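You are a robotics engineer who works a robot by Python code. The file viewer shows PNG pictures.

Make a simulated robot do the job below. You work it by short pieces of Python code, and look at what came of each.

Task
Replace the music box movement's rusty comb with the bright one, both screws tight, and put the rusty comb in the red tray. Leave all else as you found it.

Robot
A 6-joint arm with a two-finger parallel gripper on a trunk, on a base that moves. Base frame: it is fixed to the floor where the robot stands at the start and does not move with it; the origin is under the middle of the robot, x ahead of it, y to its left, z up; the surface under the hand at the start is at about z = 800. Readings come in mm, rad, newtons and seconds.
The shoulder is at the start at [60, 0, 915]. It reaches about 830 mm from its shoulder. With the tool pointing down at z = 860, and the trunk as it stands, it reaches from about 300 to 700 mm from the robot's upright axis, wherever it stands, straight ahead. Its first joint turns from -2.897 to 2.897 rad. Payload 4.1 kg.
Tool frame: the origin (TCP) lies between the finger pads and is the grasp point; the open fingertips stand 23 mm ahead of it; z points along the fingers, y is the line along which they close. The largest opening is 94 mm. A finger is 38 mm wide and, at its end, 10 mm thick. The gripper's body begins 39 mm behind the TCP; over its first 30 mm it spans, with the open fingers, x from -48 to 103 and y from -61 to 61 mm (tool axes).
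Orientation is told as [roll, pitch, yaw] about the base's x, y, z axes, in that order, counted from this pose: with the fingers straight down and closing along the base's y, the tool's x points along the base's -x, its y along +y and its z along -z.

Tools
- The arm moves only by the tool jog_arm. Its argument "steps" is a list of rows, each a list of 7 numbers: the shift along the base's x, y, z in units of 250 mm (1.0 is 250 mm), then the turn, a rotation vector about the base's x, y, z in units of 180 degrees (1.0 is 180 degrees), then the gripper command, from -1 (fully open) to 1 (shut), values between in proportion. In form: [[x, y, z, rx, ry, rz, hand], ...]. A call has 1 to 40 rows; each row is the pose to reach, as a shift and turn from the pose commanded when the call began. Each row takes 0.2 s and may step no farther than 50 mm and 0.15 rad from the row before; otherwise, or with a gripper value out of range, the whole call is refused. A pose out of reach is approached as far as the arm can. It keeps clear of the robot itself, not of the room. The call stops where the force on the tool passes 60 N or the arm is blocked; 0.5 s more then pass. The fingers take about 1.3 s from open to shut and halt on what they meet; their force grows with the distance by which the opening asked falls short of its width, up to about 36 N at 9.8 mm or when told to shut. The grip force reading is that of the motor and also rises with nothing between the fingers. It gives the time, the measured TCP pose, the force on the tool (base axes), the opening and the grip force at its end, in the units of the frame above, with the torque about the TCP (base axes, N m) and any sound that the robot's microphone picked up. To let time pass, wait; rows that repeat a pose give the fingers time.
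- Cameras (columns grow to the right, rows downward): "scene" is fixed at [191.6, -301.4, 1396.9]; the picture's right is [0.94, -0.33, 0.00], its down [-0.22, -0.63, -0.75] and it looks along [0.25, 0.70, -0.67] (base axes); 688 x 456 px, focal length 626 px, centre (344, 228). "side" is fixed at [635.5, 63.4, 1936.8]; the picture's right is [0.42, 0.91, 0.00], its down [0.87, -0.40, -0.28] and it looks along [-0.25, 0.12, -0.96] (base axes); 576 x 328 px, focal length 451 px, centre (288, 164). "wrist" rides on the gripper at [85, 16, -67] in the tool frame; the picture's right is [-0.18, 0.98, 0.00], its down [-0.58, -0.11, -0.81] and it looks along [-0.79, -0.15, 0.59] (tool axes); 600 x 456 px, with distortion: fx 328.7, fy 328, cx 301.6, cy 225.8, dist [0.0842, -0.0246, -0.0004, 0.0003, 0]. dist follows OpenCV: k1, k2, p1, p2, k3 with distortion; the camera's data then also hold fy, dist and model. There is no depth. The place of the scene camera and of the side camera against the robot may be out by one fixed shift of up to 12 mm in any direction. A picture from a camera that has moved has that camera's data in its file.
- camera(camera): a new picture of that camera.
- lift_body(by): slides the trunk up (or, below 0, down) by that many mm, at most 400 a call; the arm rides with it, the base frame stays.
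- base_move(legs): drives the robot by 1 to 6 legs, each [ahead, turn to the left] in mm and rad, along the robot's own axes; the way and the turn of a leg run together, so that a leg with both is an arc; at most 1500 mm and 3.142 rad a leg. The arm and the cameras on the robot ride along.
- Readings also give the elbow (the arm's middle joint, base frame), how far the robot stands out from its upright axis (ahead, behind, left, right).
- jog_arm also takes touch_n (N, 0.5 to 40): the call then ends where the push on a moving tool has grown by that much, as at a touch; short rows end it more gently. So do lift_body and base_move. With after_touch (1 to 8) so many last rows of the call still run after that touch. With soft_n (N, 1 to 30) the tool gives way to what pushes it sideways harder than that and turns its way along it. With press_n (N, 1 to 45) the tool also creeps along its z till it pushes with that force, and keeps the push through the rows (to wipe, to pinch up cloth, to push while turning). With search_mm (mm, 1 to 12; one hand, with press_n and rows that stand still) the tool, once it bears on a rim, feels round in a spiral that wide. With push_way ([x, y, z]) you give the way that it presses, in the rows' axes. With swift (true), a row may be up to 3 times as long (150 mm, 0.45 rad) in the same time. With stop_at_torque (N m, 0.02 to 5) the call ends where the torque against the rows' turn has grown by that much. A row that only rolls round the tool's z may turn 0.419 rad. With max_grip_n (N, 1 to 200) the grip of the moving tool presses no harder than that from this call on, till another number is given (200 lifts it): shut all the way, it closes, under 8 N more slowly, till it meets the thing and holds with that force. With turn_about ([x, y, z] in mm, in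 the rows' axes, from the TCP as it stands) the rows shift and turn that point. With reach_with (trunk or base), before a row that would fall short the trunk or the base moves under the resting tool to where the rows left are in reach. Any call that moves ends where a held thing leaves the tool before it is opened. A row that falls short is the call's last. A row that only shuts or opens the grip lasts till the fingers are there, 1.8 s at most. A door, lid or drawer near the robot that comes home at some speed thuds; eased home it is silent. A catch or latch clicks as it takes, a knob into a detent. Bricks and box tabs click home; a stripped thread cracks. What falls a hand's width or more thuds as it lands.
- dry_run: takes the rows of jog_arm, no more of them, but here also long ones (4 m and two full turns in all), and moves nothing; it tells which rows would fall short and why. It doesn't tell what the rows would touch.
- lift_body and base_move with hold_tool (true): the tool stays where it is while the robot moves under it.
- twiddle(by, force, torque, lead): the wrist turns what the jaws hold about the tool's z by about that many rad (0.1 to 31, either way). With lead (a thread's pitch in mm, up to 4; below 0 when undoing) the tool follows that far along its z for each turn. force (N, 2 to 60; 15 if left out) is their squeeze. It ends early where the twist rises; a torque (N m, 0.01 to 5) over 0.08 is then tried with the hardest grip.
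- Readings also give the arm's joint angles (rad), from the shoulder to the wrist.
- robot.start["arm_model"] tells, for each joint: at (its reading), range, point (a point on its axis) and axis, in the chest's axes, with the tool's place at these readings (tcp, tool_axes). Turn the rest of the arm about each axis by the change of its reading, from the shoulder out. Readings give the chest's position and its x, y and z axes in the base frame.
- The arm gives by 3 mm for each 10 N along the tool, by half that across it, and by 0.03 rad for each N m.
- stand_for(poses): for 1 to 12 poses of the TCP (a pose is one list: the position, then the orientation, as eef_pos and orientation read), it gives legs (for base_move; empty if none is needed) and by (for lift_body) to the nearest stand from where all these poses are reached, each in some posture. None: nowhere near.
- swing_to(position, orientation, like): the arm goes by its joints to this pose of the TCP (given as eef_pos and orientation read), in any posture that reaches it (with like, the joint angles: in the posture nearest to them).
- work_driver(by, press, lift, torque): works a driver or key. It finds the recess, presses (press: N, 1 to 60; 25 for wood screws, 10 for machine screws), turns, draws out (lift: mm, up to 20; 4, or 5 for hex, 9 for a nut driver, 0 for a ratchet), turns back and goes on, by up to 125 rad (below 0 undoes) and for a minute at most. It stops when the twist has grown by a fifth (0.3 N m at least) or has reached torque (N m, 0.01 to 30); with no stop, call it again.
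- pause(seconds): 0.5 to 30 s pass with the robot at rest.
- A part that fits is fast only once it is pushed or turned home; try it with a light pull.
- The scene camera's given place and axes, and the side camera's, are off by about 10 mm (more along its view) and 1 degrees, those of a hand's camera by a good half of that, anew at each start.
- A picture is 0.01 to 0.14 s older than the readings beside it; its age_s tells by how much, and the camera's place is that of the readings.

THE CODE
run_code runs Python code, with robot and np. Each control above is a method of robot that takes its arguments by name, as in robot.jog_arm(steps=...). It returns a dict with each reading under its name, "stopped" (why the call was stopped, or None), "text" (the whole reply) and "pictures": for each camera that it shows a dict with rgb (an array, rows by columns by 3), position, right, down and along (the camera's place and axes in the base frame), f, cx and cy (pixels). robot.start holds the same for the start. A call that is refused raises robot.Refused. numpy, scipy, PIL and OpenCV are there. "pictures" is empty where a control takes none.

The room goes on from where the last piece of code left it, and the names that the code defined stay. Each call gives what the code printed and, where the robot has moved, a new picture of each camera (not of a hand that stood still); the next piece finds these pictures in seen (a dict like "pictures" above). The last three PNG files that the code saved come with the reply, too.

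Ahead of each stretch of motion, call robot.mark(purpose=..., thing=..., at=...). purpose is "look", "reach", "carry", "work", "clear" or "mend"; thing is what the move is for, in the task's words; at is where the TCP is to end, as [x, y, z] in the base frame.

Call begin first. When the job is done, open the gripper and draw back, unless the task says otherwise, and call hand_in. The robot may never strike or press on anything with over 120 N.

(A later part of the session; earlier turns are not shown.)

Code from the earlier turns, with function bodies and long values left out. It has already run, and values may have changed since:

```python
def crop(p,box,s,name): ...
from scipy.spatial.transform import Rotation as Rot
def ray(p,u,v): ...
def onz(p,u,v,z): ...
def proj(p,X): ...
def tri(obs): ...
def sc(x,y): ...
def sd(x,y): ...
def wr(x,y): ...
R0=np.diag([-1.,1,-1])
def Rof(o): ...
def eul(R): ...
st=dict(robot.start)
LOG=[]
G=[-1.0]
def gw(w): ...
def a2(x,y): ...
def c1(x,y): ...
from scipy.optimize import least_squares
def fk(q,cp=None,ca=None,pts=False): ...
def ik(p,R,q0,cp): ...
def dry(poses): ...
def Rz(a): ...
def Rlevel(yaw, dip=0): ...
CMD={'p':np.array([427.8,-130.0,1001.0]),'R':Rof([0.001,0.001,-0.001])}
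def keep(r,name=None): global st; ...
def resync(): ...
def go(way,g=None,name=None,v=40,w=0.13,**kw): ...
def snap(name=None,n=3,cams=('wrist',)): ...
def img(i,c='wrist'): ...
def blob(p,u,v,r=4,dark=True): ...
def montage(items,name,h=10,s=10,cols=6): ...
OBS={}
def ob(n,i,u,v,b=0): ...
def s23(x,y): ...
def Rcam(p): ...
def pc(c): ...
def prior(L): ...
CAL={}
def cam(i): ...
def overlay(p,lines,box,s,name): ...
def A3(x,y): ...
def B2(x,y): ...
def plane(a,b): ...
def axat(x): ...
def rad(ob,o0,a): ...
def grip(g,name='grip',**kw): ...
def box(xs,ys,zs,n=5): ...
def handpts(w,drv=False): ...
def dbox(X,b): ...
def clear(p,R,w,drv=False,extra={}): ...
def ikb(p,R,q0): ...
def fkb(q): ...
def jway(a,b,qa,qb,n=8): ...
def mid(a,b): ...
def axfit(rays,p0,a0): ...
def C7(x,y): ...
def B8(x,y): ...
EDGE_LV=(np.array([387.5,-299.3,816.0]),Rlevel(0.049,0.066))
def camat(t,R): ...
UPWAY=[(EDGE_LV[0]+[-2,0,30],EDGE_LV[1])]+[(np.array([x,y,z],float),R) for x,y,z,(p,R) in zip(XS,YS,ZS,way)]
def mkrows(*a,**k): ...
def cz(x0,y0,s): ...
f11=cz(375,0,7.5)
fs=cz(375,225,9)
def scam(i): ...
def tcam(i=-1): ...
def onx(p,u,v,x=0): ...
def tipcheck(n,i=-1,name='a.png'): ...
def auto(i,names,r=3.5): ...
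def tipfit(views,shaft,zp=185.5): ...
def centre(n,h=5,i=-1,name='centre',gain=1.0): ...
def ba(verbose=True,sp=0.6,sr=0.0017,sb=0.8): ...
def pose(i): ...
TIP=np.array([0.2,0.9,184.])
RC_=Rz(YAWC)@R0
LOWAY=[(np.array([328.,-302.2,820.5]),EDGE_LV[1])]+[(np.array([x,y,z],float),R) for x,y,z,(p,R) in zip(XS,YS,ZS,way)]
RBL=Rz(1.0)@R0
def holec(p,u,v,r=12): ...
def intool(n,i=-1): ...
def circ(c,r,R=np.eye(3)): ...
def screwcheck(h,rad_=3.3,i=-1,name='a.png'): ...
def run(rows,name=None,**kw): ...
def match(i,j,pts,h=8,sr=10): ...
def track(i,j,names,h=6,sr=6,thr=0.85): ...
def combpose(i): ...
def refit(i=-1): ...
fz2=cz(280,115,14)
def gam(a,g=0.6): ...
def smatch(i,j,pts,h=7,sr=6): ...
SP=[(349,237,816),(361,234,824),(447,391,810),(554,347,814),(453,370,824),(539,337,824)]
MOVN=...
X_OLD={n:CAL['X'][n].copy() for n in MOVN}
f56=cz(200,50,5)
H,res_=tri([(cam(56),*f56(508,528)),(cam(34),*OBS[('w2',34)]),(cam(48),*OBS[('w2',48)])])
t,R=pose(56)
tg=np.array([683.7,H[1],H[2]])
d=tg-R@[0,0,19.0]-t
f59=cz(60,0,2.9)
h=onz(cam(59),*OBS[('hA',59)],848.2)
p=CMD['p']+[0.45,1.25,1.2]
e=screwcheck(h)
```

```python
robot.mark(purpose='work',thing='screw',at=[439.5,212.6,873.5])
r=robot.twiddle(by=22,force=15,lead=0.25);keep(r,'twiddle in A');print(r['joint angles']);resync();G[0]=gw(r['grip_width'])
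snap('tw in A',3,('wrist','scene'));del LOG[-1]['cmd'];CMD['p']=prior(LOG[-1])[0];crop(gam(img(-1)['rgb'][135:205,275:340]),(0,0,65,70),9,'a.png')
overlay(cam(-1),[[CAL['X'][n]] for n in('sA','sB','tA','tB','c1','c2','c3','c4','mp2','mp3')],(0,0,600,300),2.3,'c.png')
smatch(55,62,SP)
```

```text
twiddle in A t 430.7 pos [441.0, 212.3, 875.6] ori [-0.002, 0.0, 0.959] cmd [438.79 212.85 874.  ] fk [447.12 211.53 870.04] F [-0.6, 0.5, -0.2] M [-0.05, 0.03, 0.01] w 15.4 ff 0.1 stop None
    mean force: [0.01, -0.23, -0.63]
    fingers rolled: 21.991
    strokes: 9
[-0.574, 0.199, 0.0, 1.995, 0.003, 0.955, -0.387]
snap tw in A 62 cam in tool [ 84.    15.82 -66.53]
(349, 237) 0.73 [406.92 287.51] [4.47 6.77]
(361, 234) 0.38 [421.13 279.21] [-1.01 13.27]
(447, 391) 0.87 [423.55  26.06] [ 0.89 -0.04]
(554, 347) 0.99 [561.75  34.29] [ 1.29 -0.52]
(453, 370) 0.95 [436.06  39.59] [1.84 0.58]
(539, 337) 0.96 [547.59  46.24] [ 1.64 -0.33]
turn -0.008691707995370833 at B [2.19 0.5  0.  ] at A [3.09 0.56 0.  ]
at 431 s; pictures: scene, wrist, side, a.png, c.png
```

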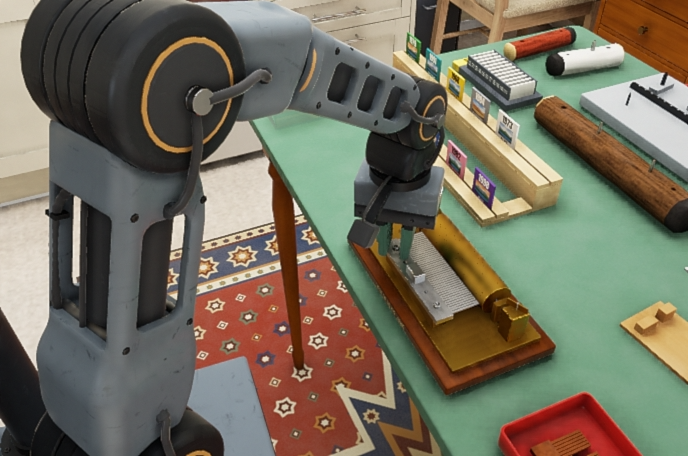

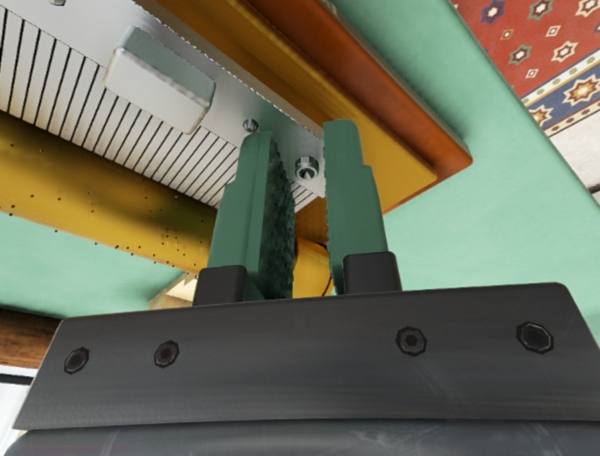

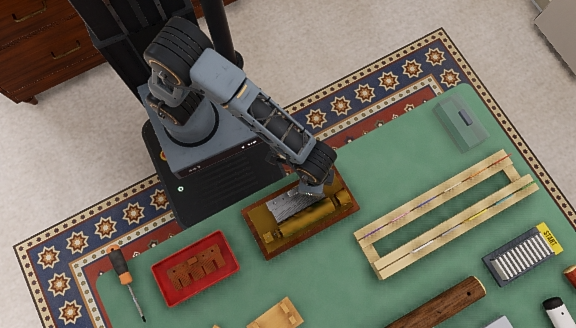

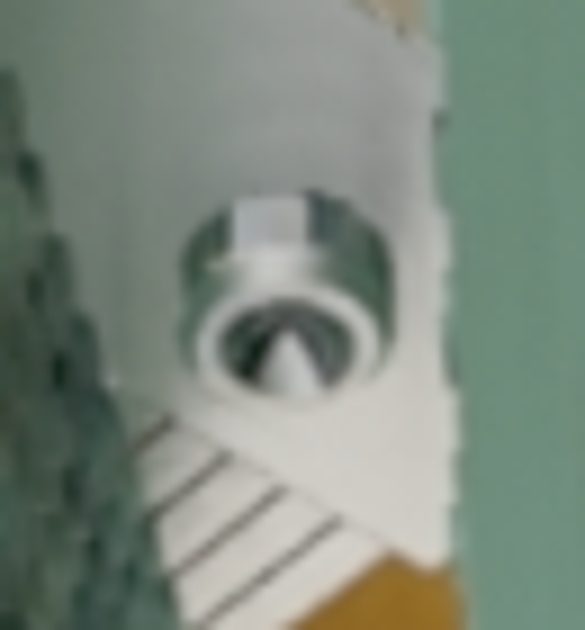

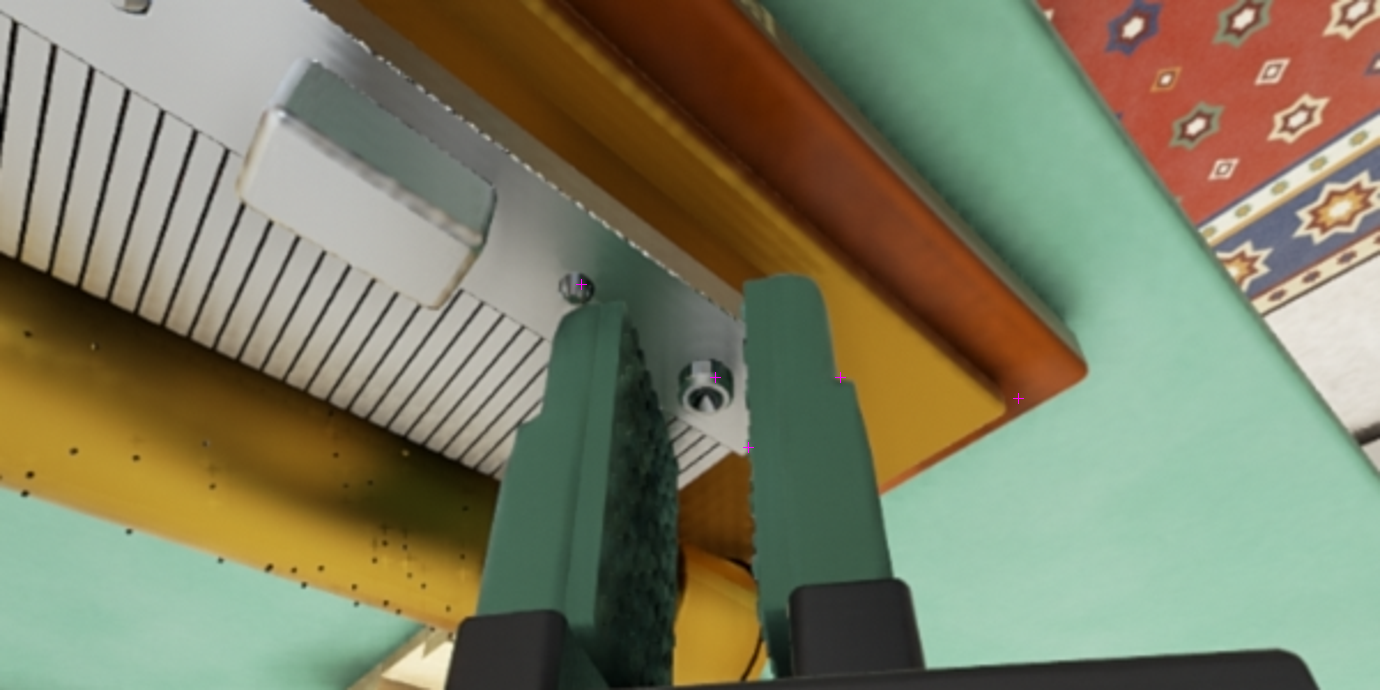

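```python
robot.mark(purpose='reach',thing='screwdriver',at=list(EDGE_LV[0]))
go([(CMD['p']+[0,0,18],None),([442,200,912],Rz(0.7)@R0),([443,158,925],RC_)],name='pass',v=20,max_grip_n=200);snap('pass',3,('wrist','scene'))
def headpics(i):
    a=[]
    for n in('sB','sA'):
        u,v=proj(cam(i),X_OLD[n]).round().astype(int);a.append(img(i)['rgb'][max(v-22,0):max(v-22,0)+44,u-22:u+22]);print(n,u-22,max(v-22,0))
    crop(np.hstack(a),(0,0,88,44),14,'b.png')
headpics(-1)
overlay(cam(-1),[[X_OLD[n]] for n in('sA','sB','tA','tB','c1','c2','c3','c4','e1','e2','mp2')],(60,0,520,150),3,'a.png')
```

```text
pass t 432.9 pos [443.4, 157.8, 924.6] ori [0.006, 0.0, 0.057] cmd [443. 158. 925.] fk [449.95 156.39 920.17] F [0.1, -0.3, -1.0] M [0.02, 0.0, -0.02] w 15.4 ff 0.1 stop None
snap pass 63 cam in tool [ 85.4   15.19 -66.61]
sB 182 89
sA 412 48
at 433 s; pictures: scene, wrist, side, b.png, a.png
```

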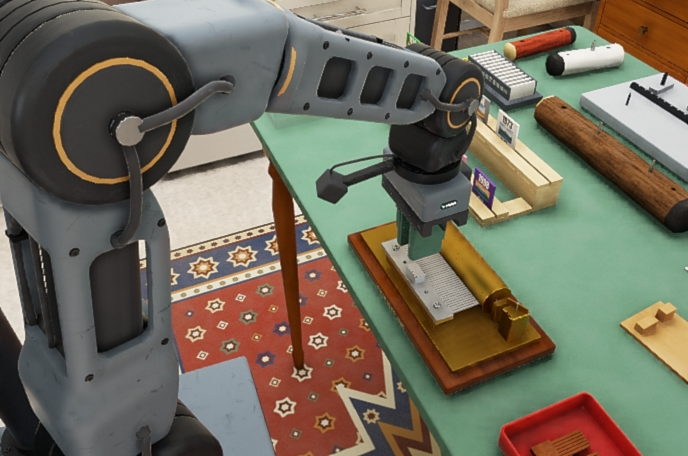

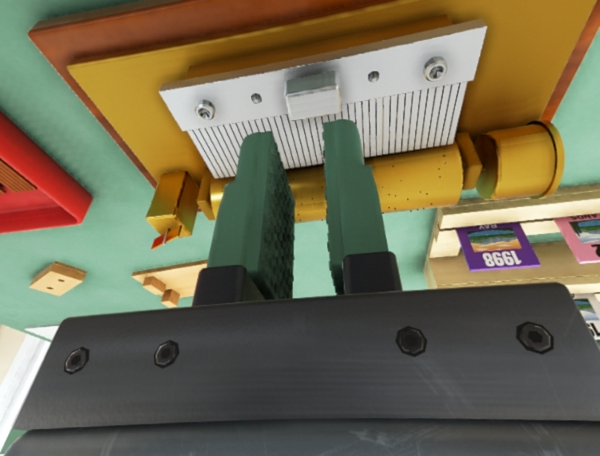

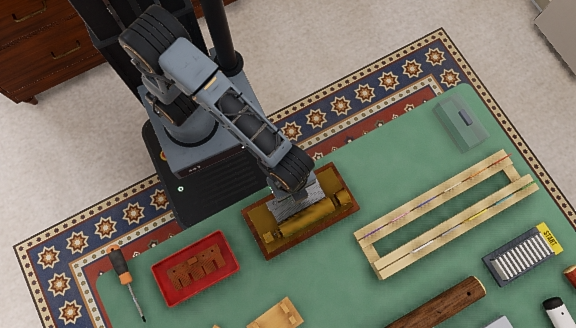

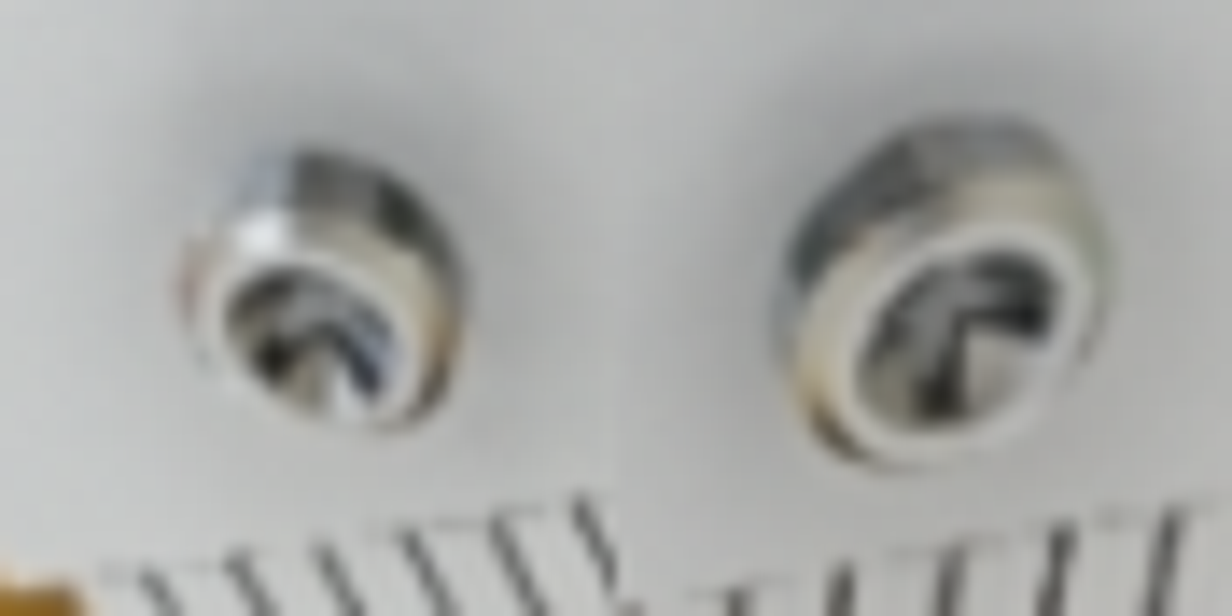

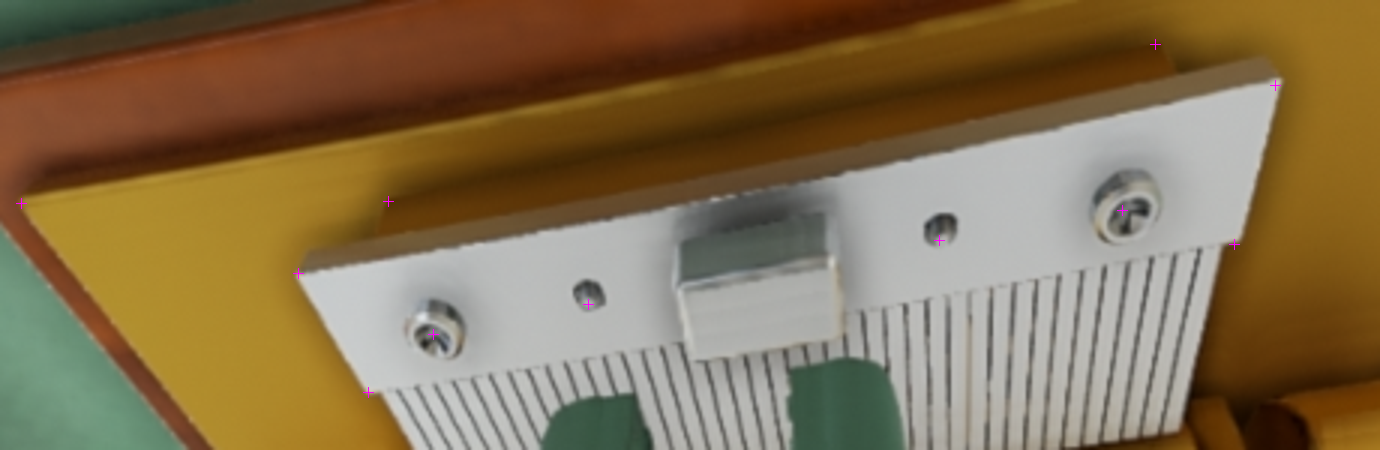

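```python
CM=dict(c1=(-11,-70),c2=(-11,70),c3=(11,-70),c4=(11,70),pB=(0,-27),pA=(0,27))
def combfit(i,o,heads):
    t0,R0_=prior(LOG[i]);R0_=CAL['B']@R0_
    def f(x):
        R=Rot.from_rotvec([x[4]*.002,x[5]*.002,0]).as_matrix()@R0_;c=np.array([445,161,848.3])+x[:3];Q=Rz(0.057+x[3]/100)
        pts=[c+Q@[*CM[n],0] for n in o]+[c+Q@[0,y,x[6+k]] for k,y in enumerate((-52,52))]
        e=pc(((np.array(pts)-t0)@R-CAL['C'])@CAL['RC'])-np.array(list(o.values())+list(heads))
        return np.r_[e.ravel()/.3,x[4:6]]
    s=least_squares(f,np.zeros(8));x=s.x;c=np.array([445,161,848.3])+x[:3];Q=Rz(0.057+x[3]/100)
    H=[c+Q@[0,y,x[6+k]] for k,y in enumerate((-52,52))]
    print('comb',c,'yaw',round(0.057+x[3]/100,4),'head heights B,A',x[6:],'rms',(s.fun[:-2]*.3).std().round(2),H);return H
f63=cz(60,0,3)
H63=combfit(63,{n:f63(*q) for n,q in dict(c1=(297,274),c2=(1283,78),c3=(368,395),c4=(1241,242),pB=(589,295),pA=(941,230)).items()},[cz(182,89,14)(310,342),cz(412,48,14)(958-616,340)])
combfit(0,{n:OBS[(n,0)] for n in CM},[OBS[('sB',0)],OBS[('sA',0)]])
combfit(21,{n:OBS[(n,21)] for n in('c1','c3','pB','pA')},[OBS[('sB2',21)],OBS[('sA2',21)]])
way=[(p+[0,0,6 if k<2 else 0],R) for k,(p,R) in enumerate(LOWAY[::-1][1:])]+[(np.array([352.,-301,818.6]),EDGE_LV[1])]
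rows=mkrows(way,gw(56),28,0.14,CMD['p'].copy(),CMD['R'].copy());t=robot.dry_run(steps=rows)['text'];print(len(rows),t)
if t.startswith('every'):
    rows=mkrows(way[:-1],gw(56),28,0.14,CMD['p'].copy(),CMD['R'].copy())
    run(rows,'behind2');snap('behind2')
    overlay(cam(-1),[[CAL['X']['dhole2']],np.linspace(EDGE_LV[0]-23*EDGE_LV[1][:,2],EDGE_LV[0]+150*EDGE_LV[1][:,2],9)],(150,0,450,250),4,'a.png')
```

```text
comb [444.37 160.91 848.61] yaw 0.0632 head heights B,A [5.19 5.86] rms 0.28 [array([447.66, 109.02, 853.8 ]), array([441.09, 212.81, 854.47])]
comb [445.82 161.86 847.8 ] yaw 0.0573 head heights B,A [3.94 3.15] rms 0.22 [array([448.8 , 109.95, 851.74]), array([442.84, 213.78, 850.95])]
comb [444.56 160.57 847.74] yaw 0.0592 head heights B,A [5.45 5.89] rms 0.28 [array([447.64, 108.66, 853.18]), array([441.49, 212.48, 853.62])]
28 every row is in reach
behind2 t 438.7 pos [328.1, -302.5, 818.8] ori [0.056, 1.508, -3.043] cmd [ 328.  -302.2  820.5] fk [ 332.7  -303.66  816.51] F [0.2, 0.2, 0.1] M [0.01, 0.02, -0.03] w 55.7 ff 0.0 stop None
snap behind2 64 cam in tool [ 85.77  15.01 -69.3 ]
at 439 s; pictures: scene, wrist, side, a.png
```

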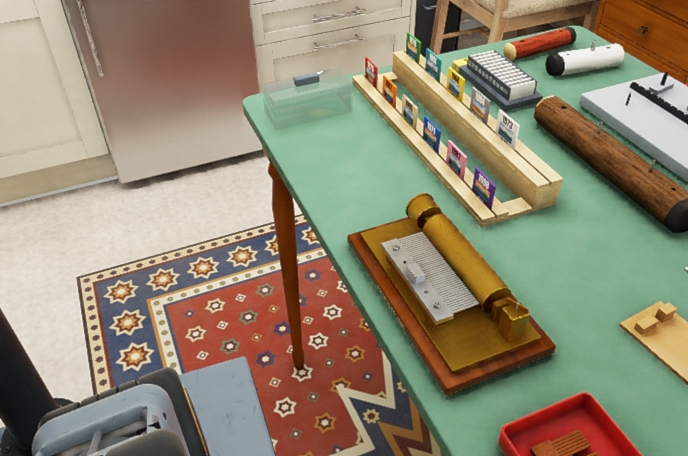

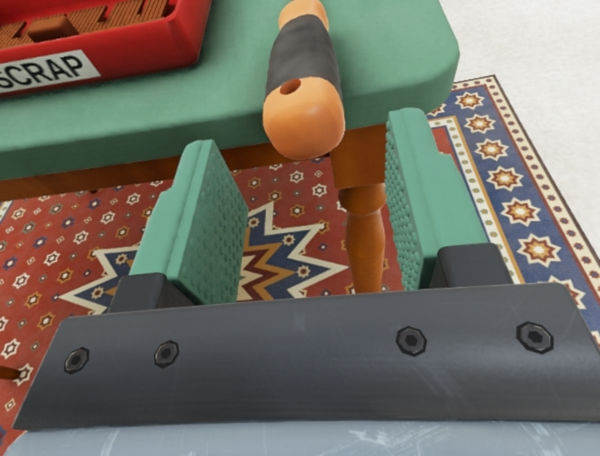

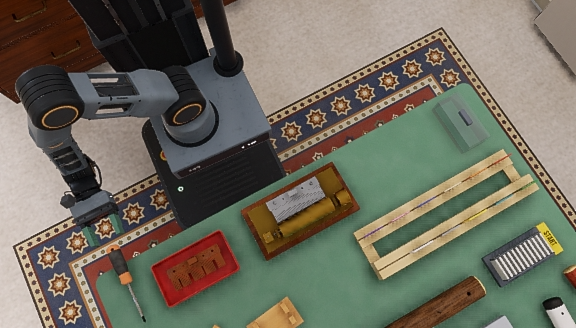

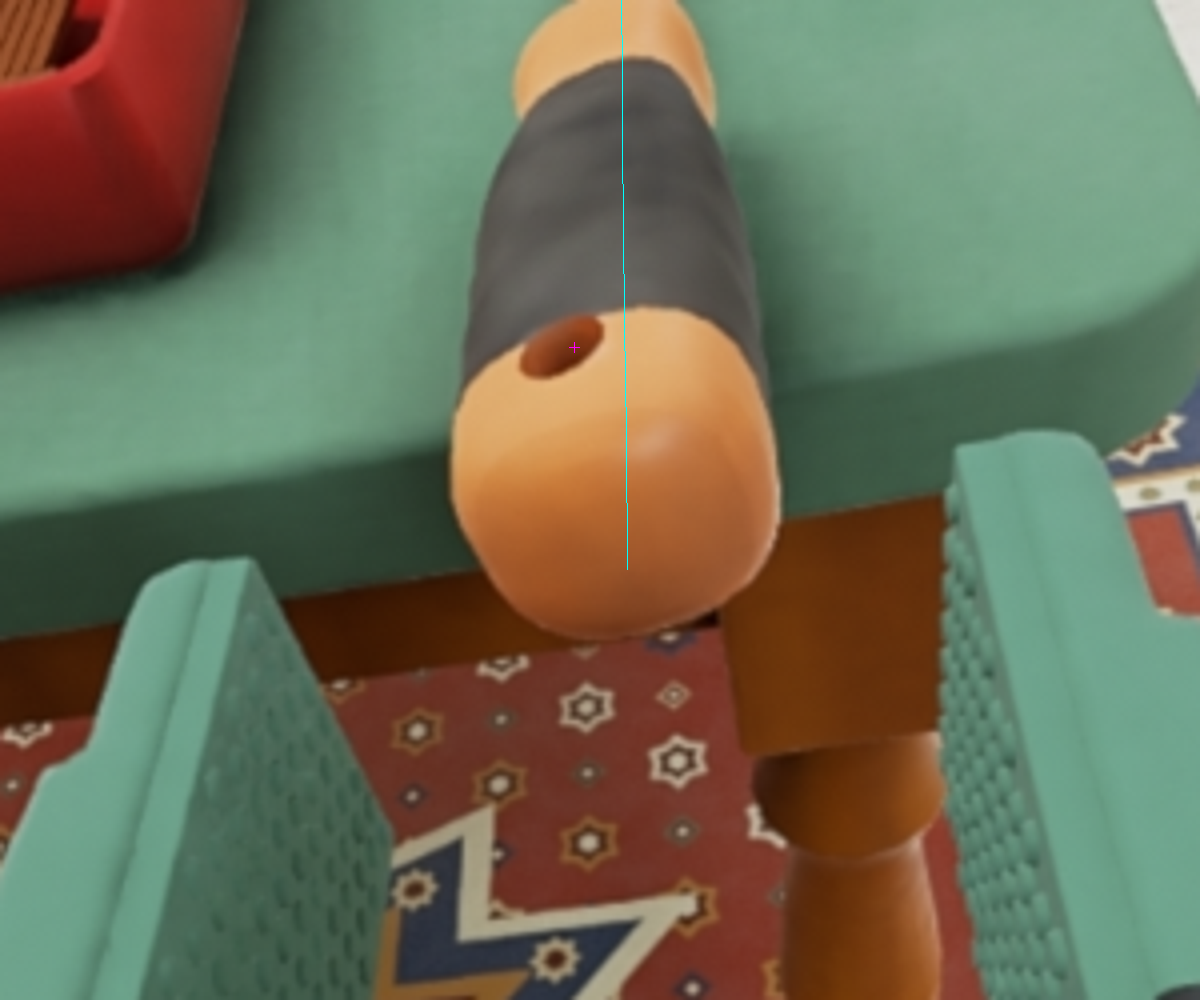

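```python
E2=EDGE_LV[0]+[0,1.0,0.7]
go([(E2+[-35,-1.7,2.3],EDGE_LV[1]),(E2,EDGE_LV[1])],name='level in 2',v=14);snap('level open 2')
if np.linalg.norm(st['ft_force'])<4:
    grip(1,'grip driver',max_grip_n=200);snap('level shut 2')
    crop(np.hstack([img(k)['rgb'][0:300,240:370] for k in(10,-1)]),(0,0,260,300),3.5,'b.png')
    if st['grip_width']>30 and st['finger_force']>33:
        robot.mark(purpose='carry',thing='screwdriver',at=[447.5,108.5,1044])
        rows=mkrows(UPWAY,None,35,0.14,CMD['p'].copy(),CMD['R'].copy())
        run(rows,'upright2');snap('upright2',3,('wrist','scene'));crop(img(-1),(375,0,560,75),7.5,'a.png')
        t,R=pose(-1);overlay(scam(-1),[[t+R@TIP],[H63[0]],[H63[1]]],(375,225,505,350),9,'c.png')
```

```text
level in 2 t 440.3 pos [389.1, -297.7, 814.7] ori [0.038, 1.505, -3.06] cmd [ 387.5 -298.3  816.7] fk [ 393.58 -300.14  812.37] F [0.2, 0.3, -0.3] M [0.01, -0.02, -0.01] w 55.7 ff 0.2 stop None
snap level open 2 65 cam in tool [ 85.84  15.7  -68.62]
grip driver t 441.3 pos [386.7, -298.7, 814.6] ori [0.054, 1.51, -3.046] cmd [ 387.5 -298.3  816.7] fk [ 393.43 -300.01  813.28] F [0.6, -1.3, 2.7] M [-0.02, -0.02, -0.02] w 32.8 ff 36.0 stop None
    mean force: [0.03, -0.25, 0.76]
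snap level shut 2 66 cam in tool [ 86.82  14.59 -65.84]
upright2 t 447.4 pos [418.4, 9.5, 1097.1] ori [0.01, -0.007, 0.397] cmd [ 418.   10. 1098.] fk [ 426.19    9.32 1093.49] F [-0.5, 0.7, -1.4] M [-0.04, 0.02, -0.01] w 32.8 ff 35.9 stop None
snap upright2 67 cam in tool [ 84.35  17.15 -67.32]
at 447 s; pictures: scene, wrist, side, b.png, a.png, c.png
```

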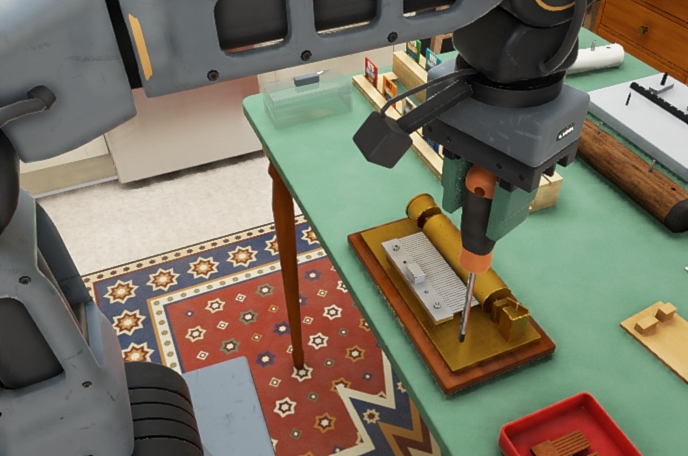

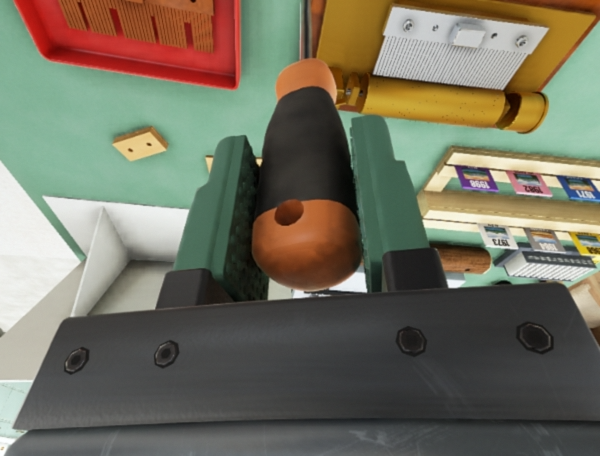

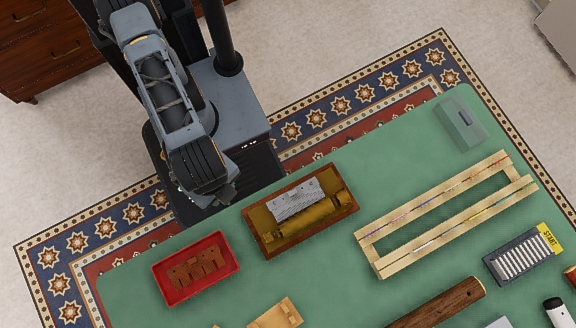

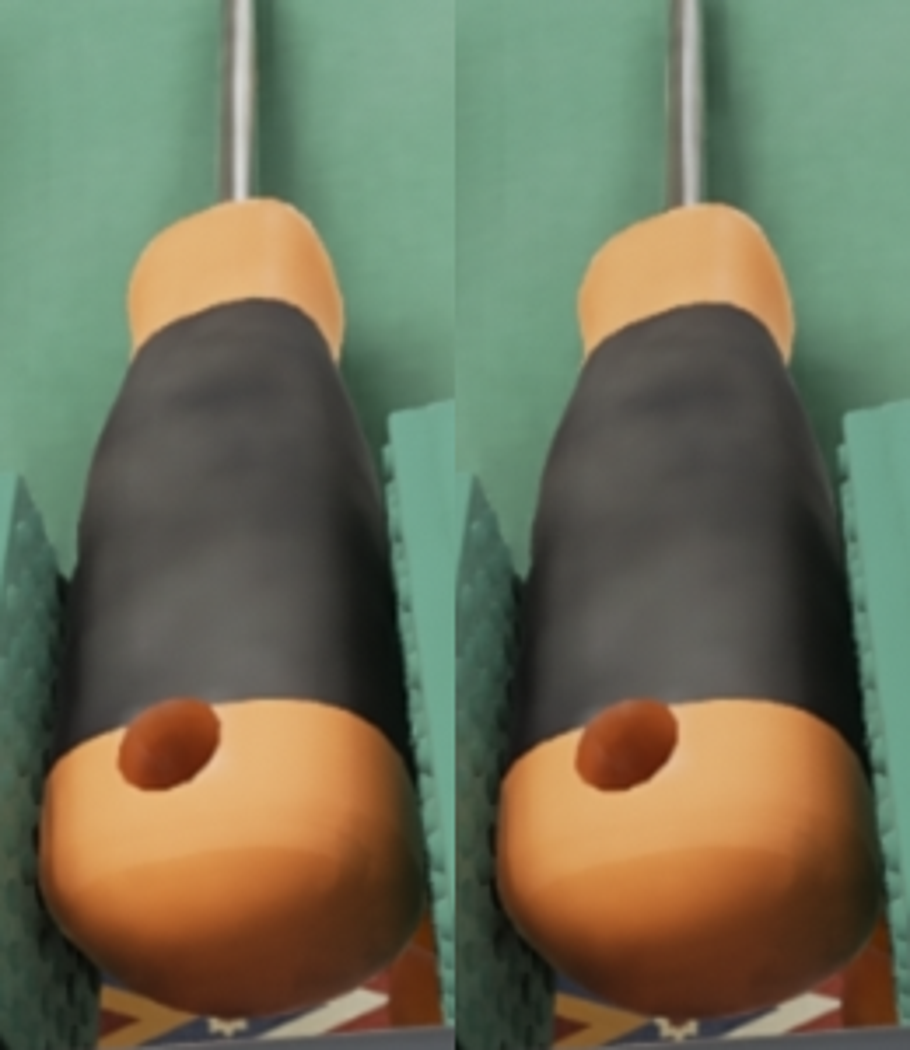

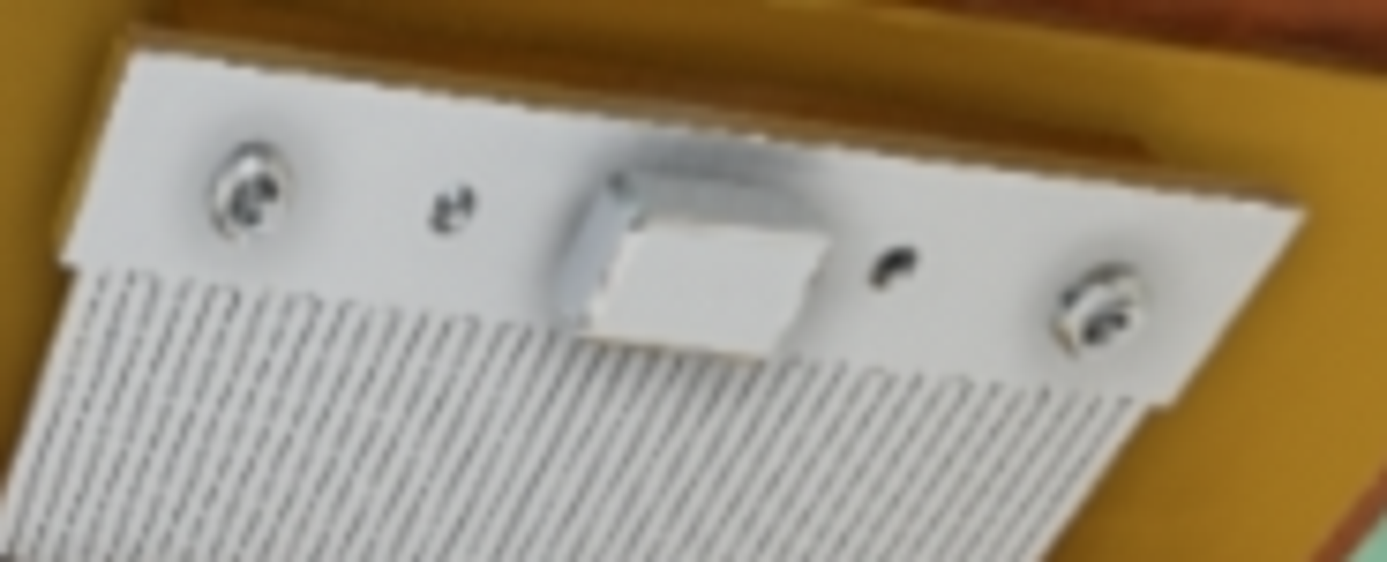

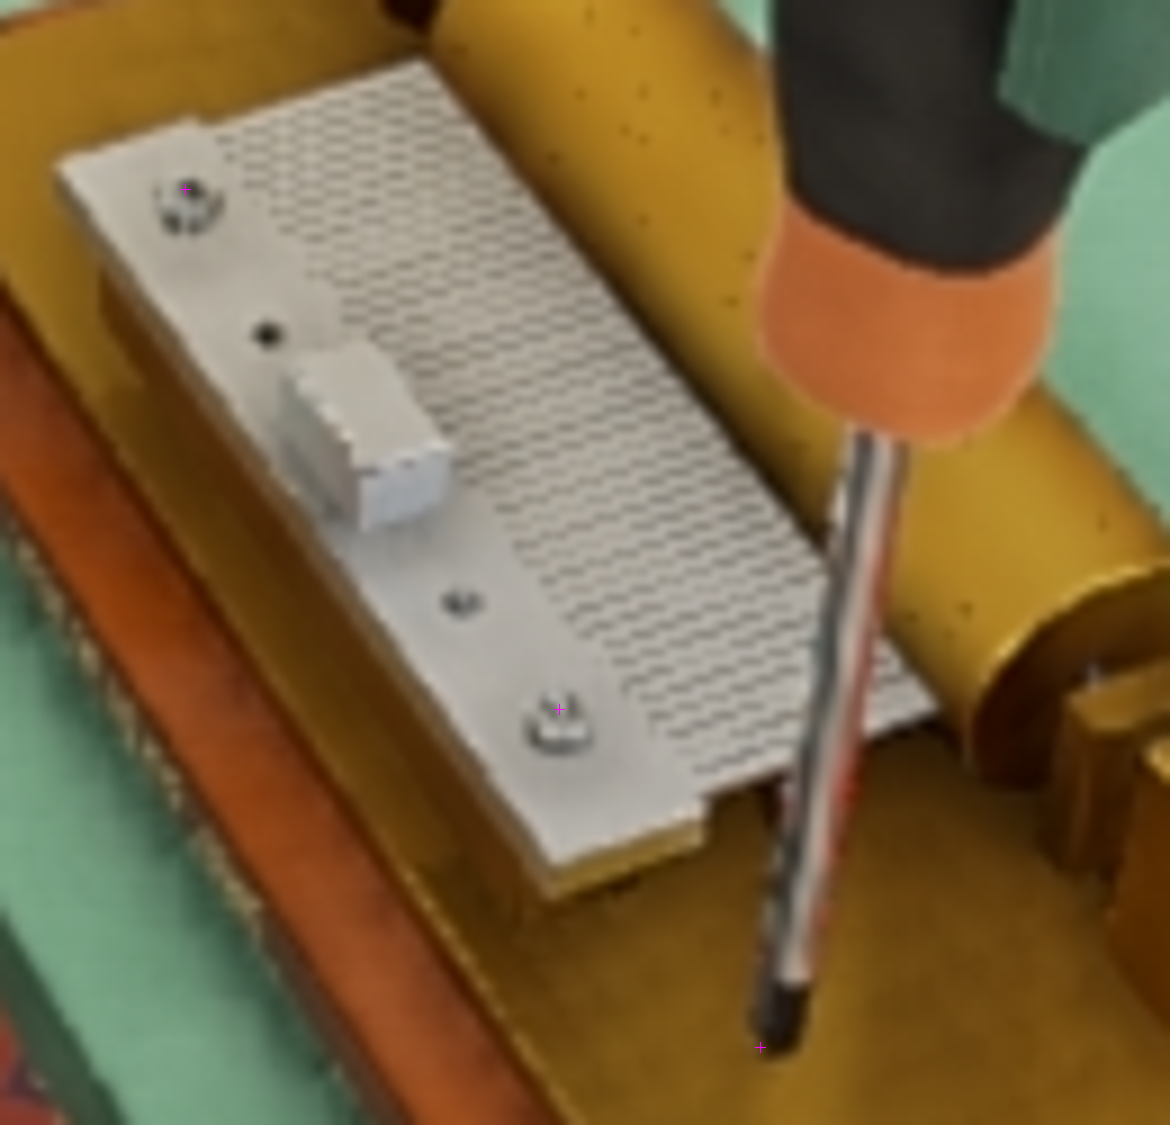

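```python
for n in MOVN:CAL['X'][n]=X_OLD[n].copy()
auto(67,['b1','b2'],3.5);ob('pB',67,*f11(453,210));ob('pA',67,*f11(893,268));refit()
fsh=cz(240,0,3.5)
TIP=tipfit([(67,fs(775,1054))],[fsh(686-455,3),fsh(685-455,200)],184.3)
CAL['X']['nB']=np.array([447.7,109.0,853.5]);CAL['X']['nA']=np.array([441.4,212.7,854.1])
RB=Rz(0.6)@R0
tgt=CAL['X']['nB']+[0,0,6]-RB@TIP
RBc=Rot.from_rotvec([-0.002,0.005,0]).as_matrix()@RB
go([([440,80,1080],RBc),(tgt+[-0.5,0,14],RBc),(tgt+[-0.5,0,0],RBc)],name='over B',v=22)
snap('over nB',3,('wrist','scene'));auto(-1,['b1','b2'],3.5);refit();tipcheck('nB')
```

```text
b1 [-0.42  0.16] b2 [-0.37  0.24] tip [ -0.66  -0.49 184.44] [ 0.03  0.09 -0.03 -0.05]
over B t 449.1 pos [447.0, 109.3, 1042.3] ori [0.004, 0.001, 0.599] cmd [ 446.38  109.03 1043.94] fk [ 454.48  108.09 1038.92] F [-0.2, 0.5, -1.0] M [0.0, 0.04, 0.01] w 32.8 ff 35.8 stop None
snap over nB 68 cam in tool [ 85.43  16.05 -67.35]
b1 [nan nan] b2 [nan nan] Traceback (most recent call last):
  File "code71", line 11, in <module>
    snap('over nB',3,('wrist','scene'));auto(-1,['b1','b2'],3.5);refit();tipcheck('nB')
                                                                 ~~~~~^^
  File "code58", line 15, in refit
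    x=least_squares(f,np.zeros(6)).x;CAL['V'][i]=(t0+x[:3]*.6,Rot.from_rotvec(x[3:]*.0017).as_matrix()@R0_)
      ~~~~~~~~~~~~~^^^^^^^^^^^^^^^
ValueError: Residuals are not finite in the initial point.
at 449 s; pictures: scene, wrist, side
```

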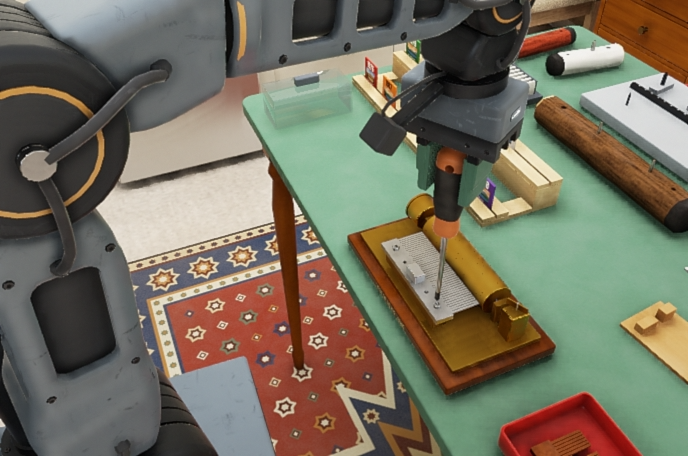

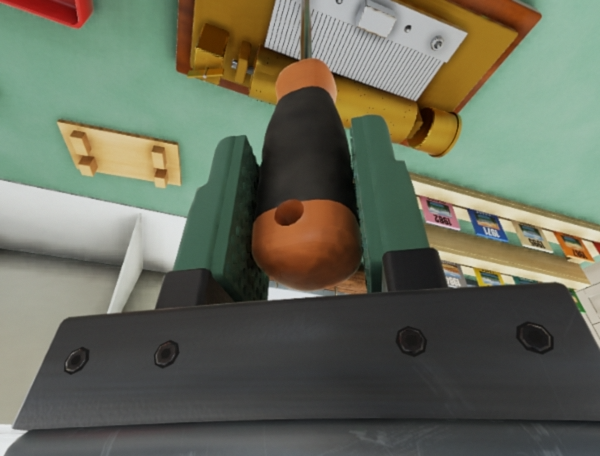

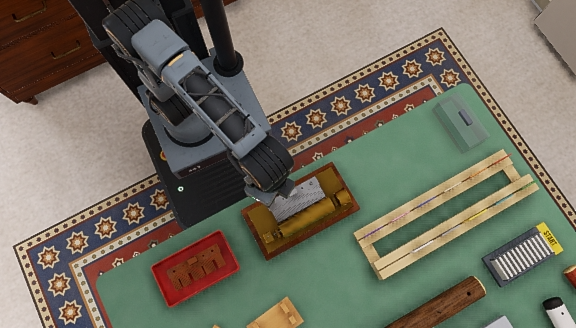

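```python
for k in list(OBS):
    if np.isnan(OBS[k]).any():del OBS[k]
auto(-1,['pA'],4.5);refit();tipcheck('nB')
```

```text
pA [ 0.8  -2.27] pose [ 447.62  109.22 1043.26] lean mrad [-1.28  2.61] tip [448.2  109.67 858.83] tip-screw [0.5  0.67 5.33]
box 411 268
at 449 s; pictures: a.png
```

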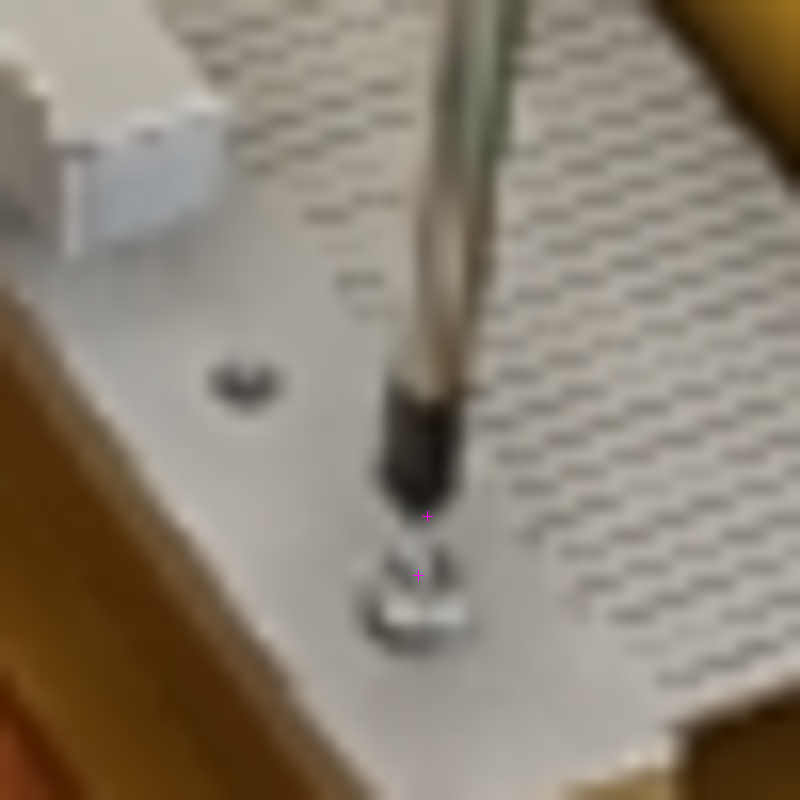

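```python
robot.mark(purpose='work',thing='screw',at=[447.3,109,1036])
r=robot.work_driver(by=25,press=12,lift=4,torque=0.5);keep(r,'tighten B');resync();print(r['joint angles'])
snap('tight B',3,('wrist','scene'));del LOG[-1]['cmd'];CMD['p']=prior(LOG[-1])[0];tipcheck('nB')
```

```text
tighten B t 497.9 pos [448.7, 108.0, 1032.4] ori [0.008, 0.001, 0.733] cmd [ 446.38  109.03 1043.94] fk [ 456.31  106.73 1028.55] F [-0.5, 0.0, 0.1] M [0.05, 0.06, 0.0] w 32.8 ff 36.7 stop the twist has grown
    turned: 10.856
    stopped: the twist has grown
[-0.305, -0.058, 0.0, 1.805, 0.009, 1.407, -0.429]
snap tight B 69 cam in tool [ 84.59  16.35 -66.99]
pose [ 448.85  108.18 1032.42] lean mrad [-5.08  5.17] tip [448.73 109.21 847.98] tip-screw [ 1.03  0.21 -5.52]
box 411 268
at 498 s; pictures: scene, wrist, side, a.png
```

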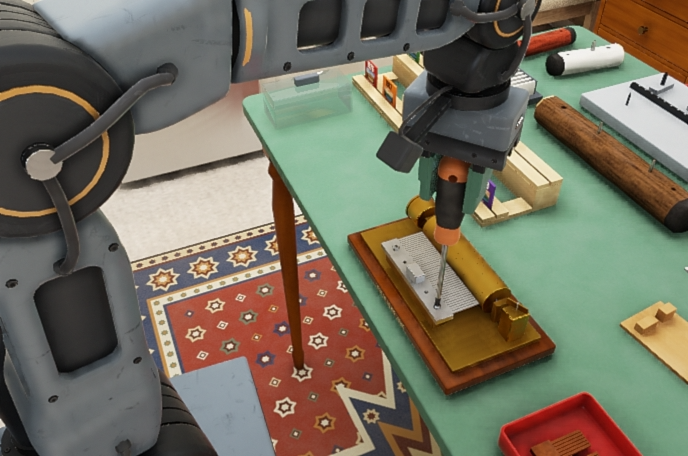

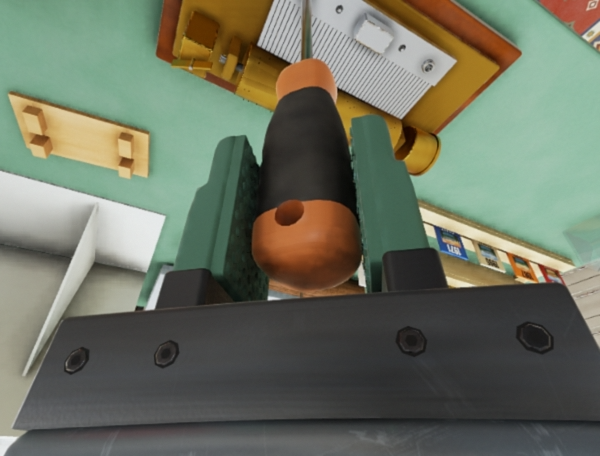

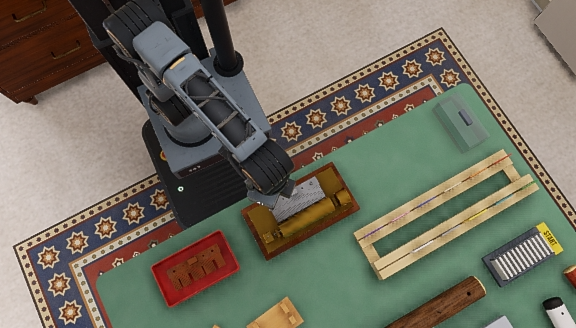

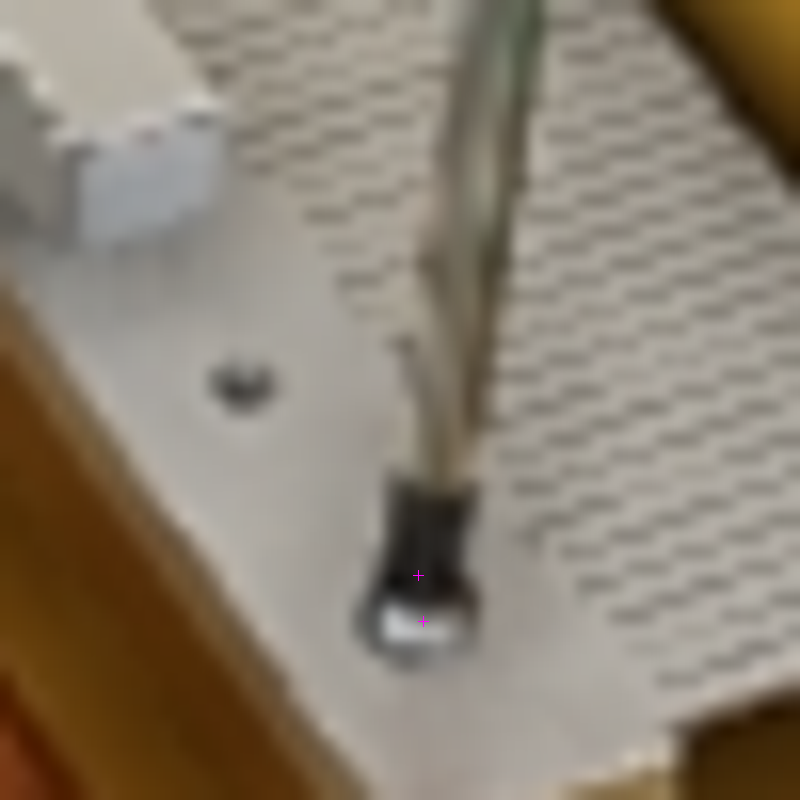

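```python
def snug(tq,n=14,step=0.03,press=15,name='snug'):
    y0=st['orientation'][2];z=CMD['R'][:,2]
    rows=[[0,0,0,0,0,0,1.0]]*3+[[0,0,0,*map(float,z*step*(k+1)/np.pi),1.0] for k in range(n)]
    r=robot.jog_arm(steps=rows,press_n=press,stop_at_torque=tq);keep(r,name);resync();print('turned',y0-r['orientation'][2]);return r
snug(0.55)
snap('snug B',3,('wrist','scene'));del LOG[-1]['cmd'];tipcheck('nB')
crop(np.hstack([img(k)['rgb'][0:300,240:370] for k in(68,69,-1)]),(0,0,390,300),3.2,'b.png')
```

```text
snug t 500.7 pos [449.1, 108.0, 1032.2] ori [0.009, 0.004, 0.539] cmd [ 448.85  108.18 1032.42] fk [ 456.9   107.03 1028.4 ] F [-0.6, 0.1, -0.8] M [-0.05, 0.04, 0.03] w 32.8 ff 36.0 stop stopped in row 12: the torque grew by the amount asked; the commanded pose is now the measured one
    stopped in row 12: the torque grew by the amount asked; the commanded pose is now the measured one
turned 0.19399999999999995
snap snug B 70 cam in tool [ 83.25  17.14 -66.82]
pose [ 449.69  108.93 1032.22] lean mrad [-6.32  6.13] tip [449.34 109.99 847.78] tip-screw [ 1.64  0.99 -5.72]
box 411 268
at 501 s; pictures: scene, wrist, side, a.png, b.png
```

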